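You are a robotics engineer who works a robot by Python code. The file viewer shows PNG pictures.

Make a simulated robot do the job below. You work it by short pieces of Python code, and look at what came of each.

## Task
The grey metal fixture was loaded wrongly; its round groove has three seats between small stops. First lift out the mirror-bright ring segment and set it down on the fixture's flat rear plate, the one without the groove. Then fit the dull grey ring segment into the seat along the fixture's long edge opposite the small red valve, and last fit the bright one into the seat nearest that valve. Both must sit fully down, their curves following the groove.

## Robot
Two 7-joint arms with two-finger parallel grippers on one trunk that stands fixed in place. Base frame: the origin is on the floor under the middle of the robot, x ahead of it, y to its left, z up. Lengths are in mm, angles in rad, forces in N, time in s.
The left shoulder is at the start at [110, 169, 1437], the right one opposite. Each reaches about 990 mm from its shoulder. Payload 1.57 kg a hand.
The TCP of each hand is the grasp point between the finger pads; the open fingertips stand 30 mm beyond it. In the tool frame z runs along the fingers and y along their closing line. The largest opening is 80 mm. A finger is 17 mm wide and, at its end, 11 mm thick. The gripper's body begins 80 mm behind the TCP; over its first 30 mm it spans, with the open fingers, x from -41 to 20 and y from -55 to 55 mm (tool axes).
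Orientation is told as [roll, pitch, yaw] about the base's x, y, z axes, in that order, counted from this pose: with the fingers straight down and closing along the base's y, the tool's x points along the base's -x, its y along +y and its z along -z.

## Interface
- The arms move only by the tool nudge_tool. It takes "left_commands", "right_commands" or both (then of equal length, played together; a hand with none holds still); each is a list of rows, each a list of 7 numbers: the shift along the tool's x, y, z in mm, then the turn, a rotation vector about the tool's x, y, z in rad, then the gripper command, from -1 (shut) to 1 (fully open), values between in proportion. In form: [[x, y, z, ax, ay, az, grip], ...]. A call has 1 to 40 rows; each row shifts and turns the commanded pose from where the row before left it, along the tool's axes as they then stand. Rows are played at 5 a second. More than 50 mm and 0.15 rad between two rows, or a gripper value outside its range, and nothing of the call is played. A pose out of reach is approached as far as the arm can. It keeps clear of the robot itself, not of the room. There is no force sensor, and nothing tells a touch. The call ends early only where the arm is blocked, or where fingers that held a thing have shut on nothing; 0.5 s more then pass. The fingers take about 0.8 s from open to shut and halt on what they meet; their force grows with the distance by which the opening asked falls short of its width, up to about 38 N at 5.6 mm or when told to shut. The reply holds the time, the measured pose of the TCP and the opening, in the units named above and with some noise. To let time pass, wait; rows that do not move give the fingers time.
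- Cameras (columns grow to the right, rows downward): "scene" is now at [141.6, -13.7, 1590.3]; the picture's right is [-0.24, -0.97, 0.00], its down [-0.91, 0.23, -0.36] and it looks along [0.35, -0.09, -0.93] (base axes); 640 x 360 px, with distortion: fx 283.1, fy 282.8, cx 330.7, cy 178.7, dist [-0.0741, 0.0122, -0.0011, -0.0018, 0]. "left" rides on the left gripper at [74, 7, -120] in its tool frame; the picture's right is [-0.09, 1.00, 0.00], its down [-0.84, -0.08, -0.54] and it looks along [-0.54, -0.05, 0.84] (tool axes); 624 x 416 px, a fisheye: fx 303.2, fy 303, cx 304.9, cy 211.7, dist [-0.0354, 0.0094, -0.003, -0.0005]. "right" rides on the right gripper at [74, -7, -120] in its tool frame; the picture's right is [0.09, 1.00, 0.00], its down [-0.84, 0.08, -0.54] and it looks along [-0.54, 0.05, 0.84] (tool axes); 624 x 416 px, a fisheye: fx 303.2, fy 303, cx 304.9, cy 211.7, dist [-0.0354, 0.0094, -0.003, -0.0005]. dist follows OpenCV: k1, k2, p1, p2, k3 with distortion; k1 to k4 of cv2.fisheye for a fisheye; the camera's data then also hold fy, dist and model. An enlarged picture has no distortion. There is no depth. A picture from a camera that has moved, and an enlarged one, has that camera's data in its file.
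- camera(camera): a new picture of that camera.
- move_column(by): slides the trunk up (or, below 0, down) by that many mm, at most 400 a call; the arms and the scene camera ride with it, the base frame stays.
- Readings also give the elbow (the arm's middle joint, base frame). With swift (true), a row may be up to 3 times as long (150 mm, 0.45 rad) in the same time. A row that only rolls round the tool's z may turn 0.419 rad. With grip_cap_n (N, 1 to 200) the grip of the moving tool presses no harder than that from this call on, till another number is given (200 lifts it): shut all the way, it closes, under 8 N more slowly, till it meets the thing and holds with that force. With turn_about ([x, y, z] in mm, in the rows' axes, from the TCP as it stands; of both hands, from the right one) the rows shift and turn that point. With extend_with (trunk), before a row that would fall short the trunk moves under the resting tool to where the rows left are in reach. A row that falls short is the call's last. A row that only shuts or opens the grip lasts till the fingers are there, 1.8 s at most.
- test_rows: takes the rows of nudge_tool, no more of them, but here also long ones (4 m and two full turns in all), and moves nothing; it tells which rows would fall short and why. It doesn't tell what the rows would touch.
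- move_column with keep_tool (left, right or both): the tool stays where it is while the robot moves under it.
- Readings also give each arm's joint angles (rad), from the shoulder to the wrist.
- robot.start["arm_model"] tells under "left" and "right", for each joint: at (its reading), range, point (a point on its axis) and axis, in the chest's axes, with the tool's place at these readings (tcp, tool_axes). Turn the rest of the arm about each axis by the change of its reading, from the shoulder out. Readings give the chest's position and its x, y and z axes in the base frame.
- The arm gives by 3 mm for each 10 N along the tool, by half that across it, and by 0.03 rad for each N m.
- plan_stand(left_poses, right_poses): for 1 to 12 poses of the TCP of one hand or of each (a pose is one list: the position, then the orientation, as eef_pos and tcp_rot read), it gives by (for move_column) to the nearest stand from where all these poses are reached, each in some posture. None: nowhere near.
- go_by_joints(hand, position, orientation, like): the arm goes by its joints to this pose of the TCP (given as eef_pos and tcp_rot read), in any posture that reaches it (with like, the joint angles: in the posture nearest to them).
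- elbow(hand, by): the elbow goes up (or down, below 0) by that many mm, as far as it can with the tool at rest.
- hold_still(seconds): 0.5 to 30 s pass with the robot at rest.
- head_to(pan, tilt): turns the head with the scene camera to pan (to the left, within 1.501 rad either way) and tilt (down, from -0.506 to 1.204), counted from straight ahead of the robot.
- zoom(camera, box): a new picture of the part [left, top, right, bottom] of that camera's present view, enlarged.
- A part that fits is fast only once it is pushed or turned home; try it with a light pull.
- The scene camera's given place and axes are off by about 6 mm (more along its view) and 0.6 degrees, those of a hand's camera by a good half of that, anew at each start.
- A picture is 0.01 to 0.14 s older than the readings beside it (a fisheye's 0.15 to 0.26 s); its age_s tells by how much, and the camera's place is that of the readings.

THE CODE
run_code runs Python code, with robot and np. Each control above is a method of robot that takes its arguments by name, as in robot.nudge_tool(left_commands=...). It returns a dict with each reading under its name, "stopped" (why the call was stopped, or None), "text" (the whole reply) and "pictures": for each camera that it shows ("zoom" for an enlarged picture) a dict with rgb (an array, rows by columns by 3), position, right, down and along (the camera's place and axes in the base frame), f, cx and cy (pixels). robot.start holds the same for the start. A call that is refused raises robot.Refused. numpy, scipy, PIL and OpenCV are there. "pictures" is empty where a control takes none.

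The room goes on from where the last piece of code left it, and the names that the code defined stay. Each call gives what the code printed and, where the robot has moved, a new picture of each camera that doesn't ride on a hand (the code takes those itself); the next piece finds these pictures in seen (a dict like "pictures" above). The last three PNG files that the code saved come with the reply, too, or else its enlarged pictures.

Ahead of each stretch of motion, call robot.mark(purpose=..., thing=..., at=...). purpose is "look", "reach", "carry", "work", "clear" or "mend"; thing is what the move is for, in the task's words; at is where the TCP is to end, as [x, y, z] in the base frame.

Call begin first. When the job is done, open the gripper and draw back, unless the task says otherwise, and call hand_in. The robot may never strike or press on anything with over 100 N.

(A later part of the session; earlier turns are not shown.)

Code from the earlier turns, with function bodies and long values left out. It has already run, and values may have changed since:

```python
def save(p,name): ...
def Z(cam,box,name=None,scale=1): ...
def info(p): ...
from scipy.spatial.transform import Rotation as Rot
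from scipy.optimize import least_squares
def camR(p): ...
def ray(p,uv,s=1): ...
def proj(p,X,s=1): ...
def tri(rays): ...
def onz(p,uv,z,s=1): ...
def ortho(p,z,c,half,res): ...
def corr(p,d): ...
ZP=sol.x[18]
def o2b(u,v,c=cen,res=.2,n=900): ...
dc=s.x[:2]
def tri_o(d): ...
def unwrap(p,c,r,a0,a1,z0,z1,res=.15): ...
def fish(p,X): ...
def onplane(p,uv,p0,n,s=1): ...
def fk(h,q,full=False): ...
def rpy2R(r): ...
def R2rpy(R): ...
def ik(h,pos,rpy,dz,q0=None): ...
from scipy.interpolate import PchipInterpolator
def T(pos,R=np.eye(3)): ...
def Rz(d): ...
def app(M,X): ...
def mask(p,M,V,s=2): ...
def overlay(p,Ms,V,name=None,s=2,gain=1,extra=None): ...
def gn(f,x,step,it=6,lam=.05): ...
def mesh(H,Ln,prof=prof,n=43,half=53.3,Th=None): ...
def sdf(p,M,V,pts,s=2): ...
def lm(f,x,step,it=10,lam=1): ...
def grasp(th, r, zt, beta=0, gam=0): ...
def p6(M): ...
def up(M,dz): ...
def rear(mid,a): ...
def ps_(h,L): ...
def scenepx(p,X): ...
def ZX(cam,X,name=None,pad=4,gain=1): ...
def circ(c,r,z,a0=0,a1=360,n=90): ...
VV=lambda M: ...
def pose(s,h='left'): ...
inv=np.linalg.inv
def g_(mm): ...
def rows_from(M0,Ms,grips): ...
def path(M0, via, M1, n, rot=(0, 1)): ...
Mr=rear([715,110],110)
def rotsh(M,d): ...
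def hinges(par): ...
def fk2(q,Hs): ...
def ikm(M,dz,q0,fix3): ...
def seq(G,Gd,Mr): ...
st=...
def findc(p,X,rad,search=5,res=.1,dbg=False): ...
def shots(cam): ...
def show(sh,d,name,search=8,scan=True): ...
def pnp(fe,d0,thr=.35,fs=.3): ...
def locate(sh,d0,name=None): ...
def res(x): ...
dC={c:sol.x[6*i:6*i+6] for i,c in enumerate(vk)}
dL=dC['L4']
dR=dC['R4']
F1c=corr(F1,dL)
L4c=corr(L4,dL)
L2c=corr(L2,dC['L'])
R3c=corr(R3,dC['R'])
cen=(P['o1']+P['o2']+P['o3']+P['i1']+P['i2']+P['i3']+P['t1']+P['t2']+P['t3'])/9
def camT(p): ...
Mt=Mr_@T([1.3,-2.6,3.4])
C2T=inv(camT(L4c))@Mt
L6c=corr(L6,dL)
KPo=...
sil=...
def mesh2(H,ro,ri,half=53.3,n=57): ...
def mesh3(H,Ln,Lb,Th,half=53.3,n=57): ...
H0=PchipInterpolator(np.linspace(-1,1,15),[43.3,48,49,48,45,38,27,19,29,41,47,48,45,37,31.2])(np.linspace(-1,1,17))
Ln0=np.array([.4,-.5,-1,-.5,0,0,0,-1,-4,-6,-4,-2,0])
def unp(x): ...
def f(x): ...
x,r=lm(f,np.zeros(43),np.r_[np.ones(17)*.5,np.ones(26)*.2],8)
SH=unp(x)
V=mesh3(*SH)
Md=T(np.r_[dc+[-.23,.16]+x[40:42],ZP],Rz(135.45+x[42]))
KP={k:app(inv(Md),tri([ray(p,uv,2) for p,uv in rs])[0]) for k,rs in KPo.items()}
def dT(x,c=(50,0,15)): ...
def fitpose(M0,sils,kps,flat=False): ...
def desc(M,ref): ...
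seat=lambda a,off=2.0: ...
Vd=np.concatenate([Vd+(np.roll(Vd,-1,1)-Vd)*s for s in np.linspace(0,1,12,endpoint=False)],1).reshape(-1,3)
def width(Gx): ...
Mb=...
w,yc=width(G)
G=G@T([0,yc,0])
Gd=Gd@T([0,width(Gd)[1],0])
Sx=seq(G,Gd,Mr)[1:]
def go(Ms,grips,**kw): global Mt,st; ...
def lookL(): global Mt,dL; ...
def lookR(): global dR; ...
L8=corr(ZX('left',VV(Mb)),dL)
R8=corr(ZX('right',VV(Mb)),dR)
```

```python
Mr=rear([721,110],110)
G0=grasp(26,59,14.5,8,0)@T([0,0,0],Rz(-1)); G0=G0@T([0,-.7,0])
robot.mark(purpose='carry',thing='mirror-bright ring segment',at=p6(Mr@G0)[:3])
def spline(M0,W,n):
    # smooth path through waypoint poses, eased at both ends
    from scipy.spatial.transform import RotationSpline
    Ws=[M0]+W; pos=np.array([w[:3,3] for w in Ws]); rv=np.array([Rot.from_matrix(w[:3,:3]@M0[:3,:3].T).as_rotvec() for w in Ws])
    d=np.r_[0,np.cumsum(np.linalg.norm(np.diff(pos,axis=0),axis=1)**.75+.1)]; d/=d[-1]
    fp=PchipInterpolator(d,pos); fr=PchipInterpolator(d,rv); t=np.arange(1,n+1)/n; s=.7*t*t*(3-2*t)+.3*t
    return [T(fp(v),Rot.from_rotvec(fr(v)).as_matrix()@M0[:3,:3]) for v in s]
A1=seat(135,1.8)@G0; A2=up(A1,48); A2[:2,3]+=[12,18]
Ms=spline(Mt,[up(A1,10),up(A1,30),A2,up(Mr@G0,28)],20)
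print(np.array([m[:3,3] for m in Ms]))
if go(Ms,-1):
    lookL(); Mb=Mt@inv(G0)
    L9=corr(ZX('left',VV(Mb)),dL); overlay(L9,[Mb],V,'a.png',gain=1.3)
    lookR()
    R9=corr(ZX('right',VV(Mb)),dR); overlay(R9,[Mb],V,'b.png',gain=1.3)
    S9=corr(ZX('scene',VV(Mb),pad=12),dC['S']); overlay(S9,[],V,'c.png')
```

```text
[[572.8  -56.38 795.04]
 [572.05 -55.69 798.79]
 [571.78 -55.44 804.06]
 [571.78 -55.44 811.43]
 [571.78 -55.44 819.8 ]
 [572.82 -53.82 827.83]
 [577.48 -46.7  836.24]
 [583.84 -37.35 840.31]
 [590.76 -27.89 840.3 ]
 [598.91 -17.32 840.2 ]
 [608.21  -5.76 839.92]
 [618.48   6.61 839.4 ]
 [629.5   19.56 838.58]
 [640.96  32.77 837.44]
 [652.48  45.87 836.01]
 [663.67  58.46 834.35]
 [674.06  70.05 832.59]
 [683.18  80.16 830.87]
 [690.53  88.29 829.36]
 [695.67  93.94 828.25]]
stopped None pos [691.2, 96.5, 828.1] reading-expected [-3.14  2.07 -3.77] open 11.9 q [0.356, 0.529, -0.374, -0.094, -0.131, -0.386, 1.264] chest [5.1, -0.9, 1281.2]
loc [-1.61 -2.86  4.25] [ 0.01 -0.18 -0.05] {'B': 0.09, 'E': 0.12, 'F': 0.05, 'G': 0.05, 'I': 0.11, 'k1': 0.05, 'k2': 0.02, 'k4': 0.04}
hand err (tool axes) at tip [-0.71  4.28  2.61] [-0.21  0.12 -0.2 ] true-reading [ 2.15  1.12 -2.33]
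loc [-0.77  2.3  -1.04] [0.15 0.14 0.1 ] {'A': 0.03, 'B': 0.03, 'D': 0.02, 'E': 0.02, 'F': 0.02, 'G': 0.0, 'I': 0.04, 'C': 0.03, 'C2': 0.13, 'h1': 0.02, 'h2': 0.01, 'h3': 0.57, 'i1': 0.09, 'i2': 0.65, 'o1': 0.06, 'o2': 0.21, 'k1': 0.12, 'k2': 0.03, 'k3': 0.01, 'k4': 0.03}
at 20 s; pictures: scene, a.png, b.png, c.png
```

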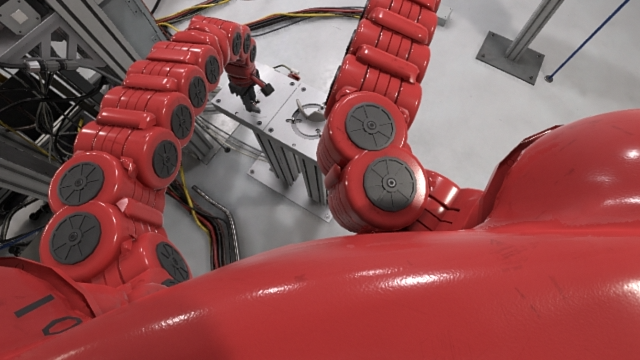

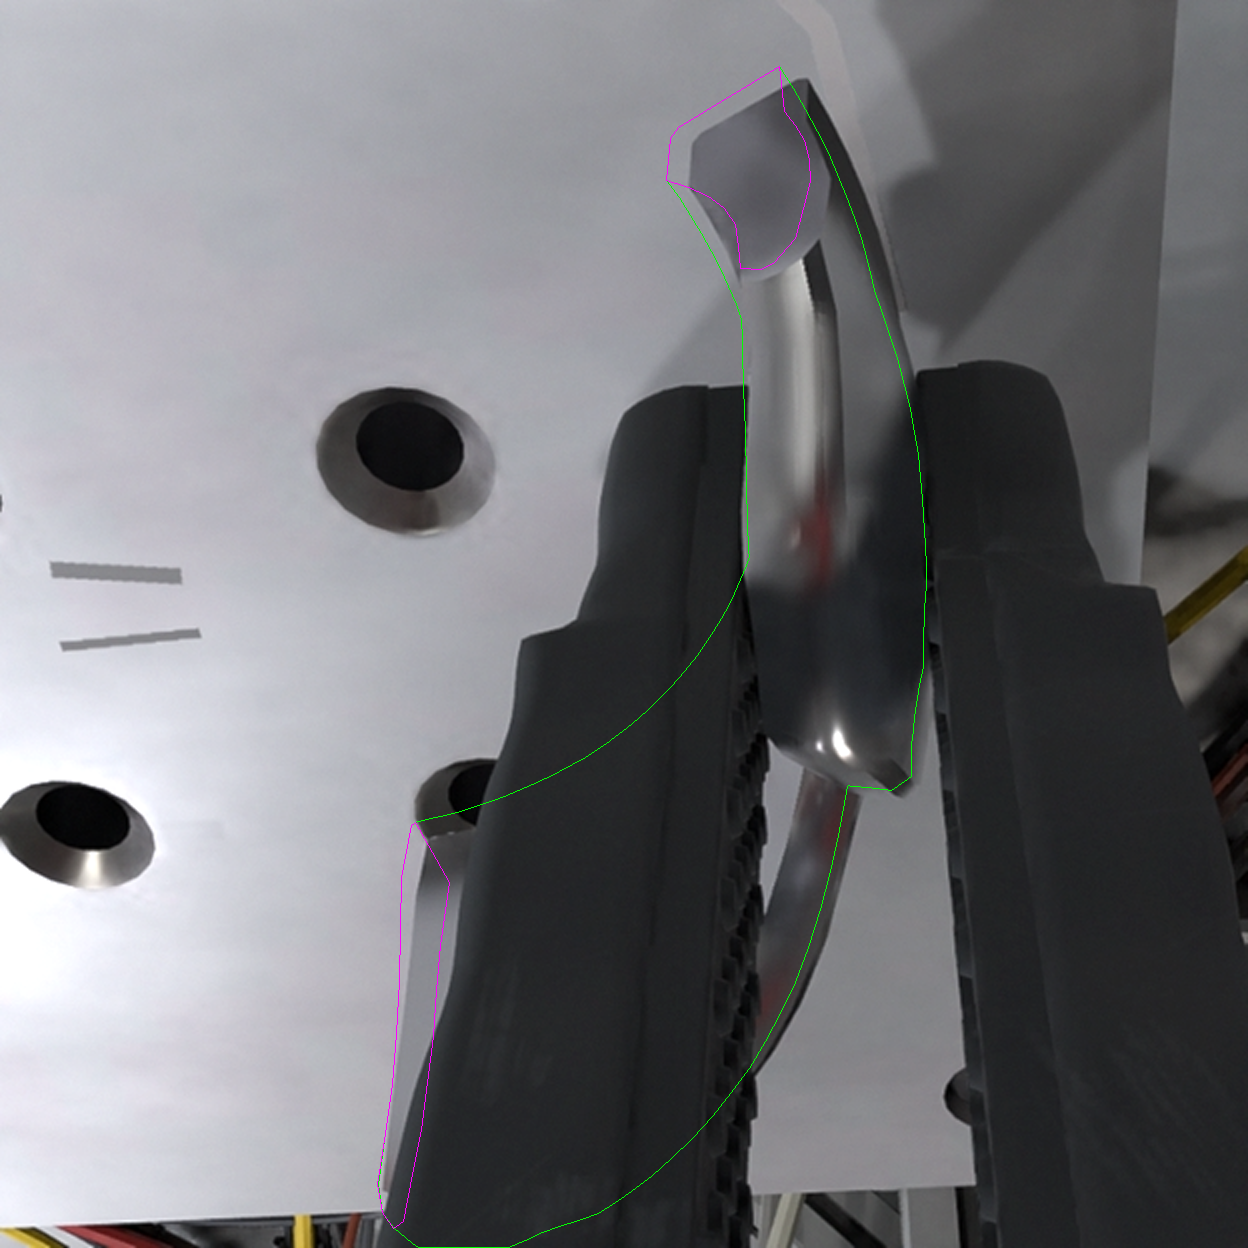

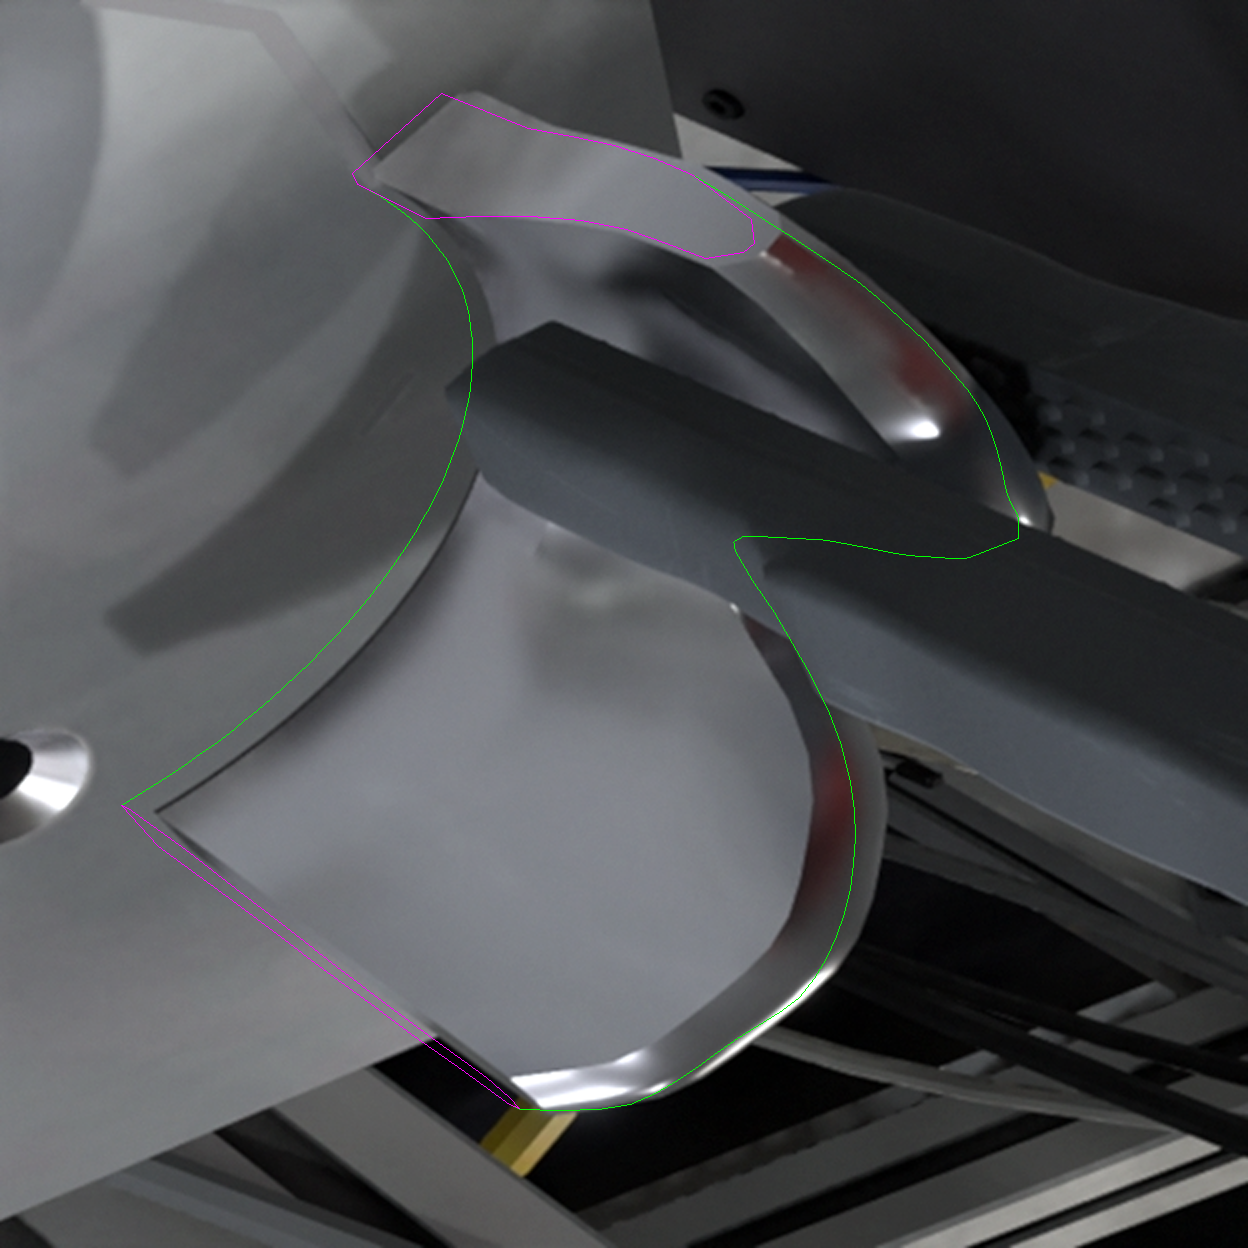

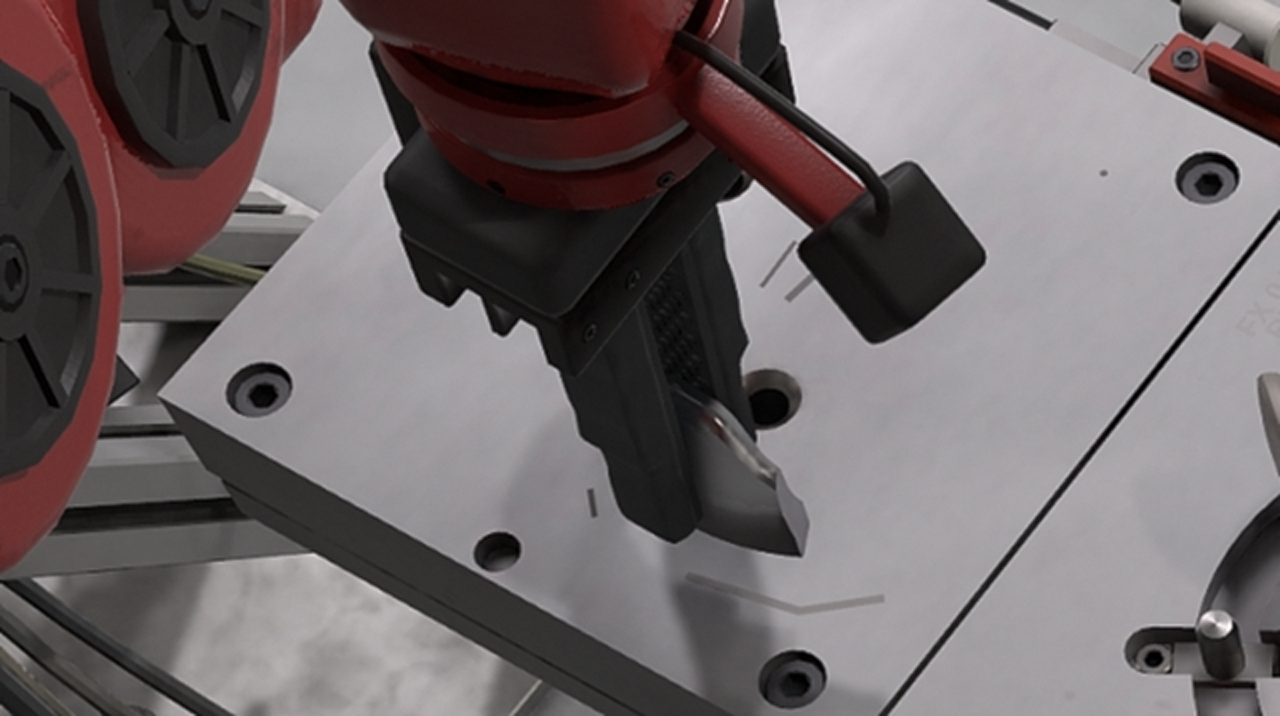

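```python
def fitkp(M0,kps,K=None,flat=False):
    K=K or KP
    def mk(x): return M0@dT([x[0],x[1],0,0,0,x[2]] if flat else x)
    def f(x):
        M=mk(x); return np.concatenate([(proj(p,app(M,K[k]),2)[0]-uv)*np.dot(app(M,K[k])-p['position'],p['along'])/p['f']/2 for p,k,uv in kps])
    s=least_squares(f,np.zeros(3 if flat else 6),loss='soft_l1',f_scale=.3); print('res',s.fun); return mk(s.x)
kl=dict(Bbo=(807,78),Bfi=(689,188),Bti=(741,283),Abi=(429,839)); kr=dict(Bbo=(465,92),Bti=(712,267),Abi=(157,812),Ati=(510,1078),Bfi=(440,217))
Mb2=fitkp(Mb,[(L9,k,v) for k,v in kl.items()]+[(R9,k,v) for k,v in kr.items()]); desc(Mb2,Mb); desc(Mb2,Mr)
for k in kl:
    X,e=tri([ray(L9,kl[k],2),ray(R9,kr[k],2)]); print(k,X,e,app(inv(Mb2),X)-KP[k])
overlay(L9,[Mb2],V,'a.png',gain=1.3); overlay(R9,[Mb2],V,'b.png',gain=1.3);
```

```text
res [-0.28  0.03 -0.13  0.04  0.06  0.1   0.04  0.21  0.04 -0.14 -0.22  0.   -0.08  0.15 -0.03 -0.33  0.56 -0.25]
shift [1.87 0.1  1.08] rot deg [-0.45 -2.27  0.36]
shift [ 6.31  1.17 26.5 ] rot deg [-0.26 -2.38  0.58]
Bbo [677.68  80.35 781.56] [0.17233157886388012, 0.1723315788640401] [ 0.22 -0.13 -0.21]
Bfi [687.94  77.05 789.64] [0.19818998162170642, 0.19818998162156073] [ 0.1  -0.39 -0.55]
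Bti [681.87  77.8  811.35] [0.011994470673175264, 0.011994470673088259] [-0.14  0.23  0.31]
Abi [766.03 106.1  783.61] [0.02535872408187486, 0.025358724081733012] [-0.12  0.37  0.13]
at 20 s; pictures: a.png, b.png
```

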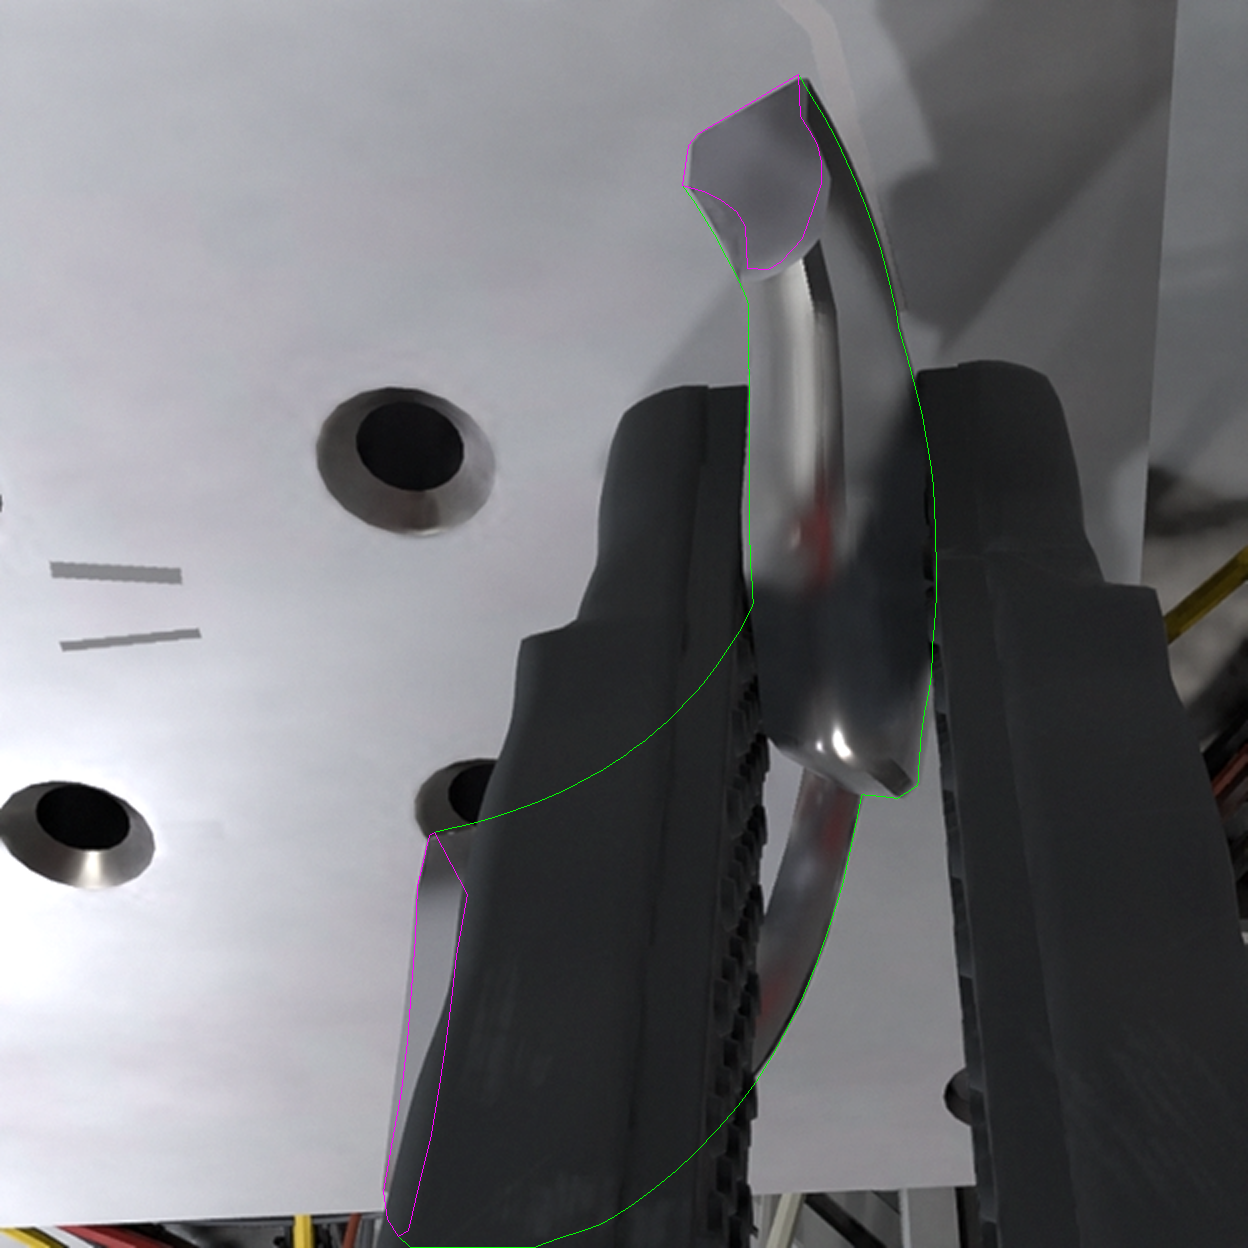

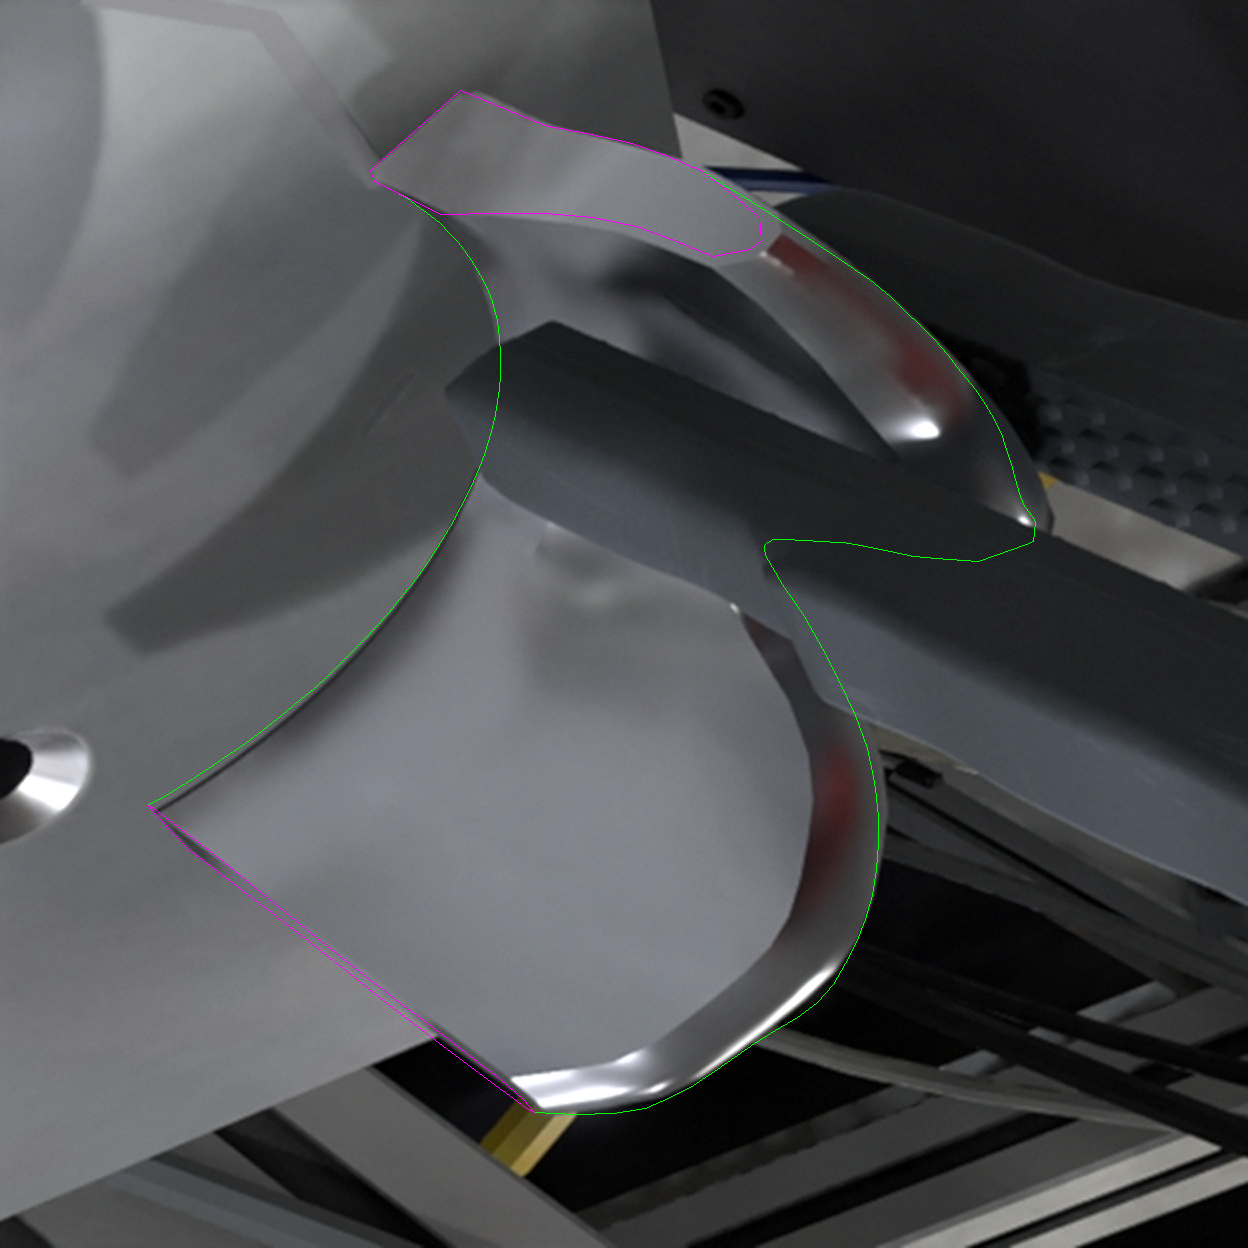

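```python
Gb=inv(Mb2@dT([0,0,0,0,np.radians(.8)*50,0]))@Mt
Mr=rear([720,113],110.5)
robot.mark(purpose='carry',thing='mirror-bright ring segment',at=p6(Mr@Gb)[:3])
if go(path(Mt,[],up(Mr@Gb,-.7),7),-1):
    lookL(); Mb=Mt@inv(Gb); desc(Mb,Mr)
    L10=corr(ZX('left',VV(Mb)),dL); overlay(L10,[Mb],V,'a.png',gain=1.3)
    R10=corr(ZX('right',VV(Mb)),dR); overlay(R10,[],V,'b.png',gain=1.3)
    S10=corr(ZX('scene',VV(Mb),pad=4),dC['S']); overlay(S10,[],V,'c.png')
```

```text
stopped None pos [694.6, 94.3, 802.9] reading-expected [ 1.44 -1.16  1.86] open 11.9 q [0.312, 0.49, -0.325, -0.068, -0.175, -0.386, 1.223] chest [4.9, -1.0, 1281.3]
loc [-2.99 -2.89  3.79] [ 0.13 -0.1  -0.1 ] {'B': 0.06, 'E': 0.07, 'F': 0.06, 'G': 0.05, 'I': 0.11, 'k1': 0.06, 'k2': 0.01, 'k4': 0.06}
hand err (tool axes) at tip [-0.03 -1.79 -0.87] [-0.07  0.16 -0.04] true-reading [ 2.05  0.99 -3.27]
shift [-1.6  -0.65  0.13] rot deg [0.18 0.02 0.04]
at 22 s; pictures: scene, a.png, b.png, c.png
```

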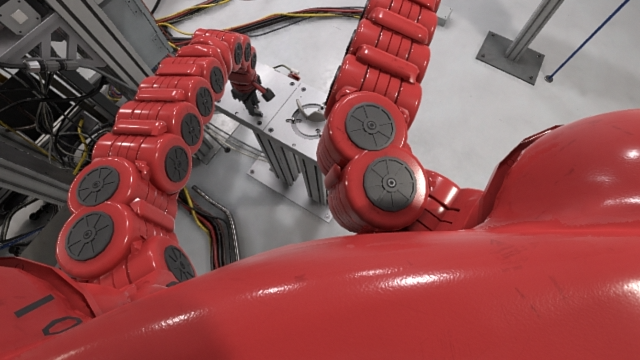

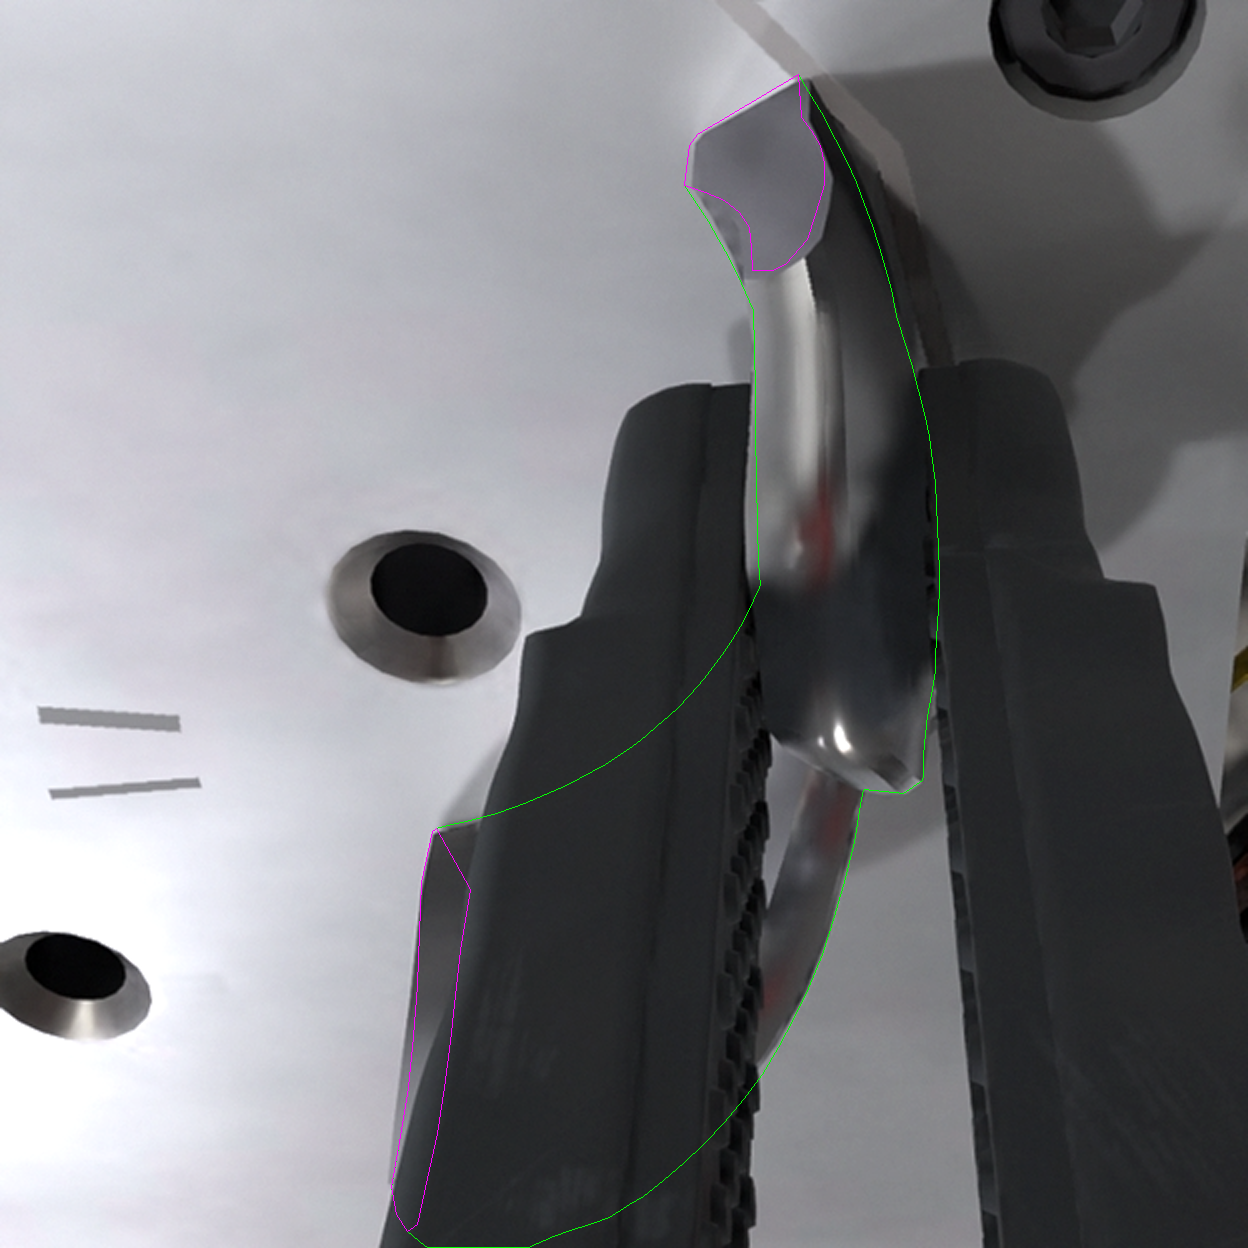

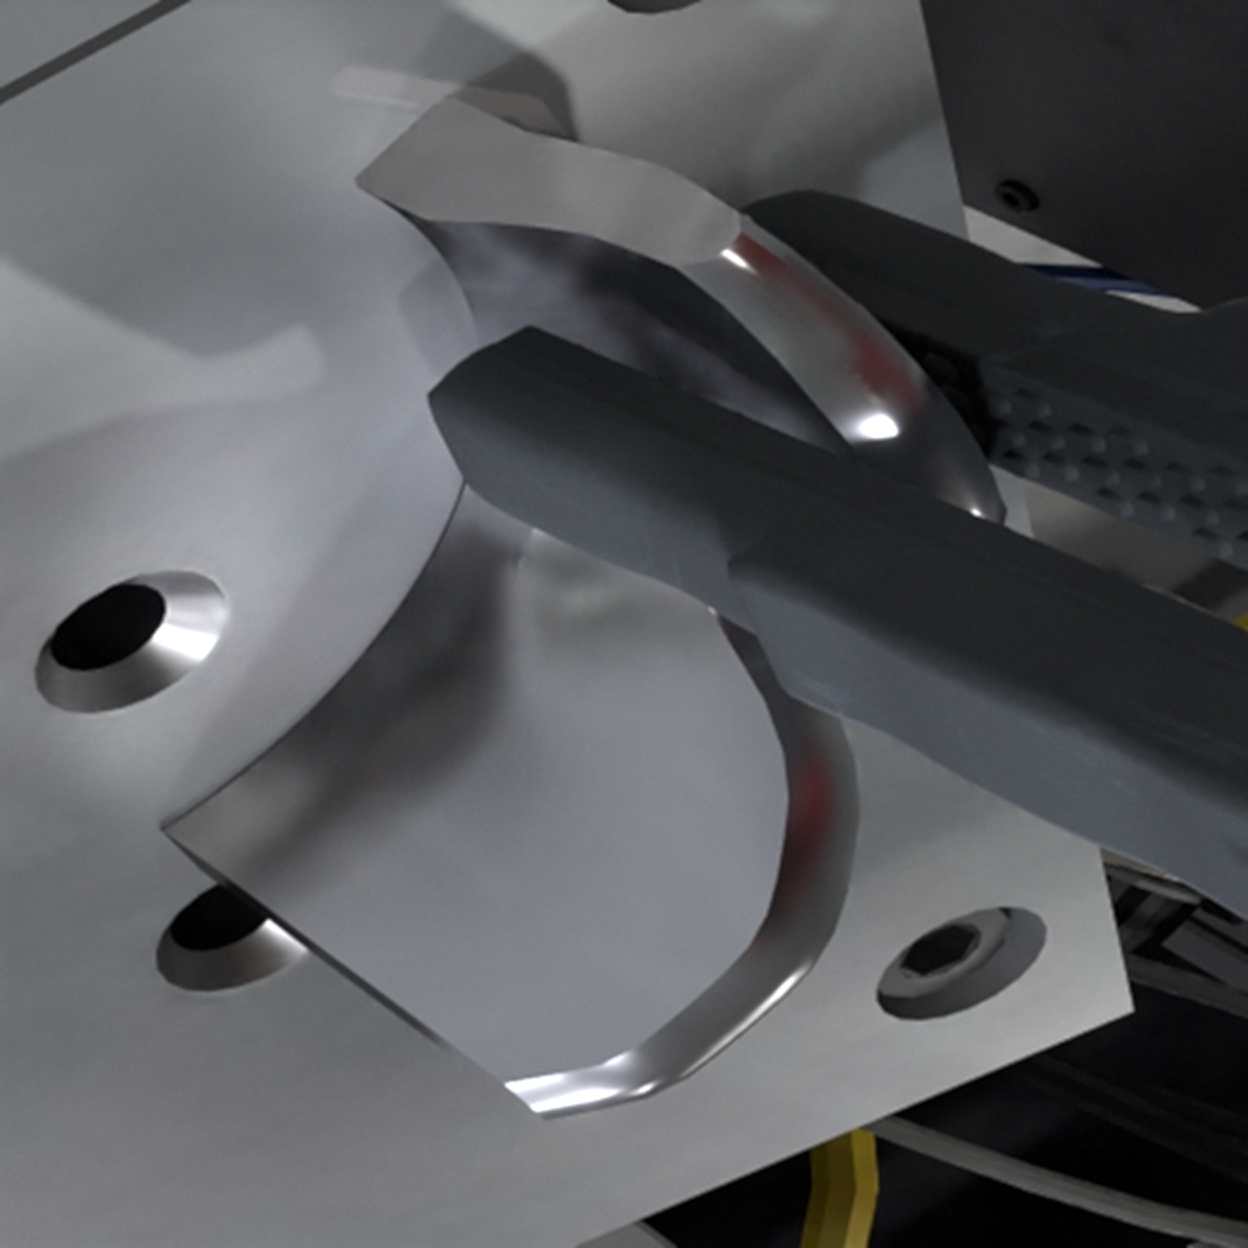

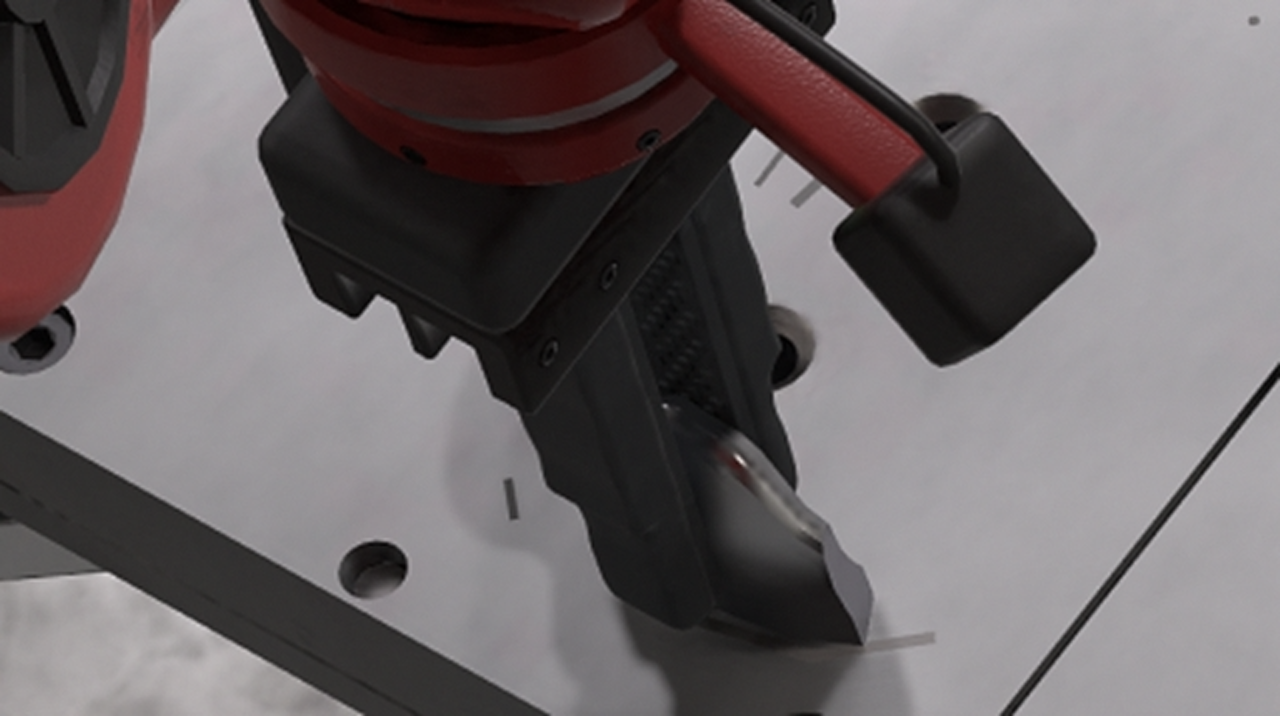

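```python
robot.mark(purpose='clear',thing='mirror-bright ring segment',at=p6(up(Mt,50))[:3])
go([Mt,Mt],[g_(18),g_(32)])
lookL()
L11=corr(ZX('left',VV(Mb)),dL); overlay(L11,[],V,'a.png',gain=1.3)
lookR()
R11=corr(ZX('right',VV(Mb)),dR); overlay(R11,[],V,'b.png',gain=1.3)
Gd=Gb.copy()
Sx=seq(Gb,Gd,Mr)[5:]; print(robot.test_rows(left_commands=rows_from(Mt,Sx,[0]*len(Sx)))['text'])
```

```text
stopped None pos [696.1, 93.9, 801.7] reading-expected [ 1.5 -0.4 -1.2] open 31.9 q [0.3, 0.485, -0.314, -0.059, -0.182, -0.393, 1.213] chest [4.7, -0.9, 1281.2]
loc [-1.84 -1.97  4.42] [-0.   -0.17 -0.17] {'B': 0.03, 'E': 0.04, 'F': 0.07, 'G': 0.04, 'H': 0.08, 'I': 0.18, 'k2': 0.01, 'k4': 0.07}
hand err (tool axes) at tip [-0.38 -0.42  0.49] [-0.12  0.06 -0.02] true-reading [ 1.2   1.41 -2.49]
loc [-0.86  2.31 -0.98] [0.14 0.15 0.1 ] {'A': 0.02, 'B': 0.06, 'D': 0.02, 'E': 0.03, 'F': 0.04, 'G': 0.02, 'H': 0.01, 'I': 0.03, 'C': 0.02, 'C2': 0.14, 'h1': 0.01, 'h2': 0.01, 'h3': 0.56, 'i1': 0.1, 'i2': 0.66, 'o1': 0.07, 'o2': 0.15, 'k1': 0.13, 'k2': 0.02, 'k4': 0.04}
every row is in reach
at 23 s; pictures: scene, a.png, b.png
```

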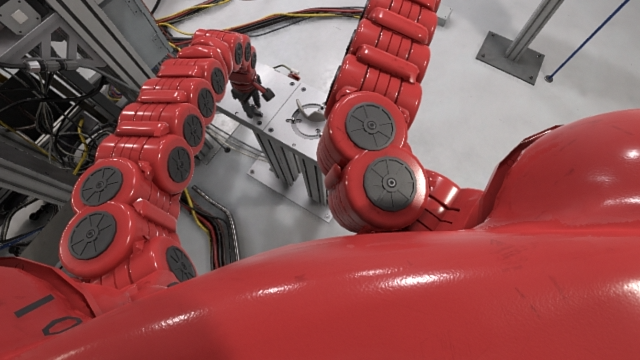

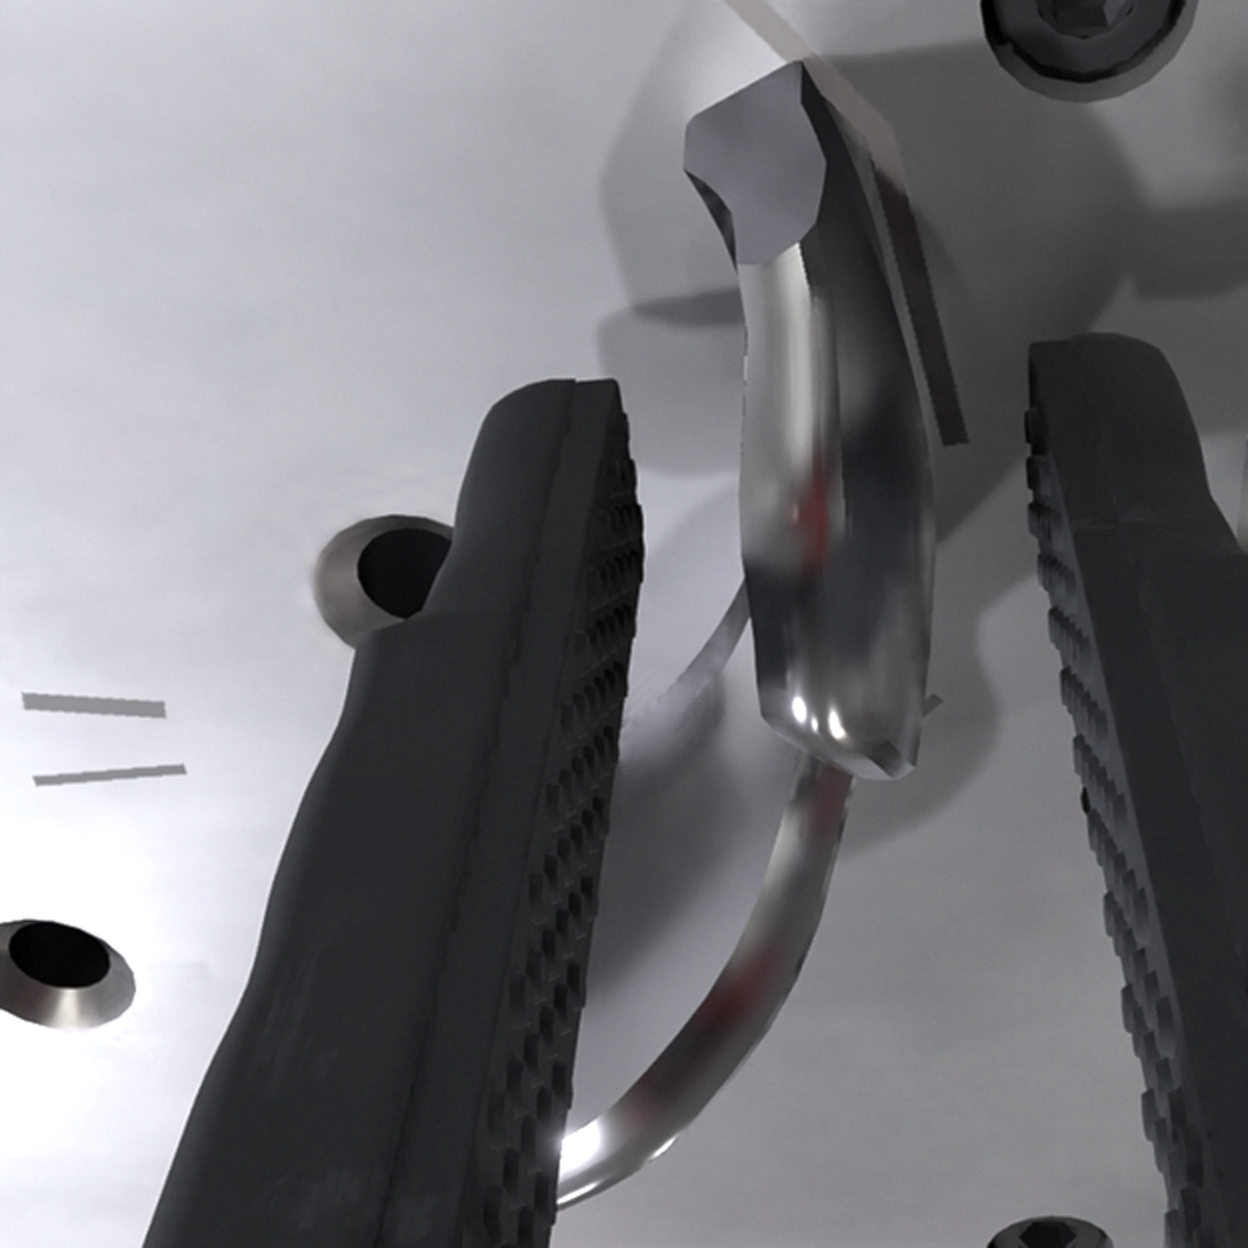

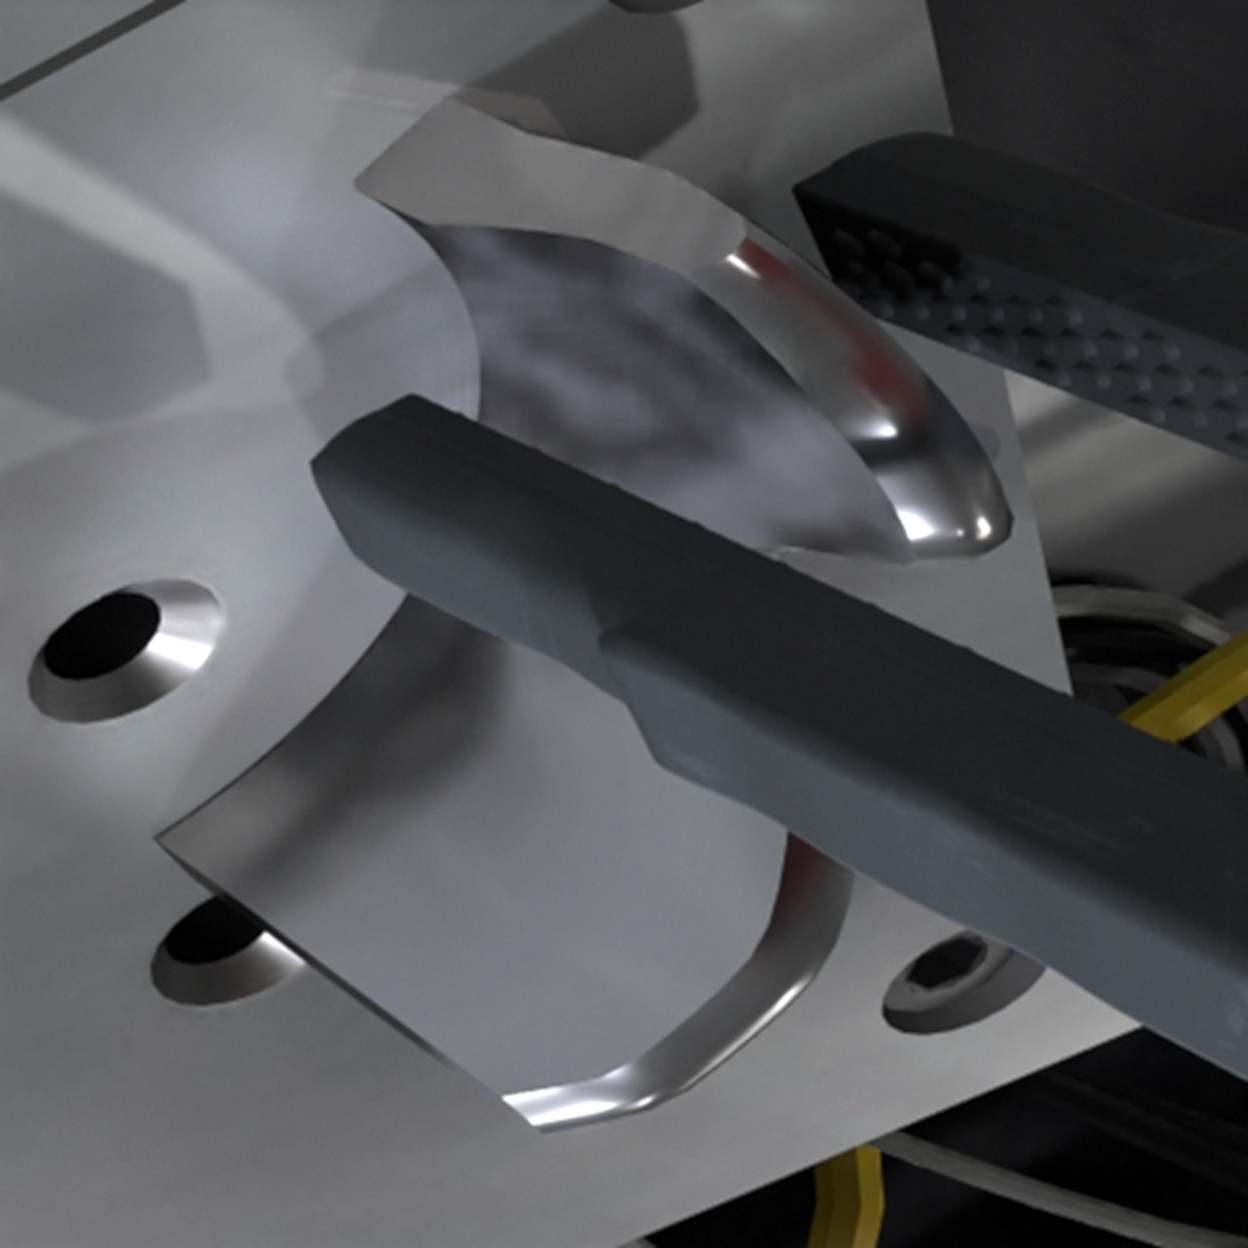

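```python
kl=dict(Bbo=(803,62),Bfi=(684,170),Bti=(737,264),pk=(762,714),Bto=(800,242)); kr=dict(Bbo=(452,98),Bti=(682,274),Abi=(156,838),Ati=(503,1097),Bfi=(428,224),pk=(915,561),Bto=(746,239))
Mb=fitkp(Mr,[(L11,k,v) for k,v in kl.items()]+[(R11,k,v) for k,v in kr.items()],flat=True); desc(Mb,Mr)
desc(fitkp(Mr,[(L11,k,v) for k,v in kl.items()]+[(R11,k,v) for k,v in kr.items()]),Mr)
KB={}
for k in kl:
    X,e=tri([ray(L11,kl[k],2),ray(R11,kr[k],2)]); KB[k]=app(inv(Mb),X); print(k,np.array(e),KB[k]-KP[k])
krB=kr; Mrest=Mb.copy(); desc(Mt@inv(Gb),Mb)
robot.mark(purpose='reach',thing='dull grey ring segment',at=p6(Md@Gd)[:3])
Mp=up(Md@Gd,47); A2=up(Mt,58); A2[:2,3]+=[-6,-20]; A3=up(Mp,10); A3[:2,3]+=[10,25]
Ms=spline(Mt,[up(Mt,38),A2,A3,Mp],20)
if go(Ms,g_(32)):
    lookL()
    L12=corr(ZX('left',VV(Md)),dL); overlay(L12,[Md],V,'a.png',gain=1.2)
    L13=corr(ZX('left',VV(Mb)),dL); overlay(L13,[],V,'b.png',gain=1.2)
    L14=corr(ZX('left',np.r_[circ(cen,45,ZP,65,205),circ(cen,72,ZP,65,205)]),dL); overlay(L14,[],V,'c.png',gain=1.2)
```

```text
res [-0.45 -0.08 -0.11  0.06  0.42  0.19  0.77  0.21  0.4  -0.04 -1.    0.15  0.02 -0.36 -0.33  0.95  0.14  0.18 -0.26  0.05  0.11 -1.34 -0.01 -0.74]
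shift [-1.67 -0.89  0.  ] rot deg [ 0.    0.   -0.46]
res [-0.15 -0.12 -0.02  0.03 -0.05  0.25  0.07  0.41 -0.11  0.03 -0.1   0.02  0.02 -0.03  0.3   0.17 -0.35 -0.08  0.23  0.01 -0.14 -0.84  0.05 -0.36]
shift [-1.1  -0.37  0.4 ] rot deg [ 0.66 -1.36  0.  ]
Bbo [0.01 0.01] [0.36 0.33 0.57]
Bfi [0.02 0.02] [0.05 0.17 0.19]
Bti [0.13 0.13] [-0.59  0.23  0.64]
pk [0.6 0.6] [-1.06 -0.    0.97]
Bto [0.22 0.22] [-0.55 -0.07  0.74]
shift [-0.06 -0.3  -0.35] rot deg [ 0.29 -0.06  0.54]
stopped None pos [623.6, -89.0, 848.6] reading-expected [-2.58  1.22 -0.12] open 31.9 q [0.051, 0.503, -0.391, -0.031, -0.171, -0.476, 2.021] chest [4.5, -1.6, 1279.1]
loc [-4.37 -3.57  2.  ] [ 0.1  -0.03 -0.06] {'D': 0.07, 'E': 0.05, 'F': 0.04, 'I': 0.01, 'C': 0.03, 'C2': 0.13, 'c0': 0.94, 'h2': 0.01, 'h3': 0.4, 'i1': 0.24, 'i2': 0.61, 'i3': 0.57, 'o1': 0.09, 'o2': 0.19}
hand err (tool axes) at tip [1.73 0.51 0.33] [ 0.02 -0.19  0.01] true-reading [ 2.56 -1.19 -2.74]
at 29 s; pictures: scene, a.png, b.png, c.png
```

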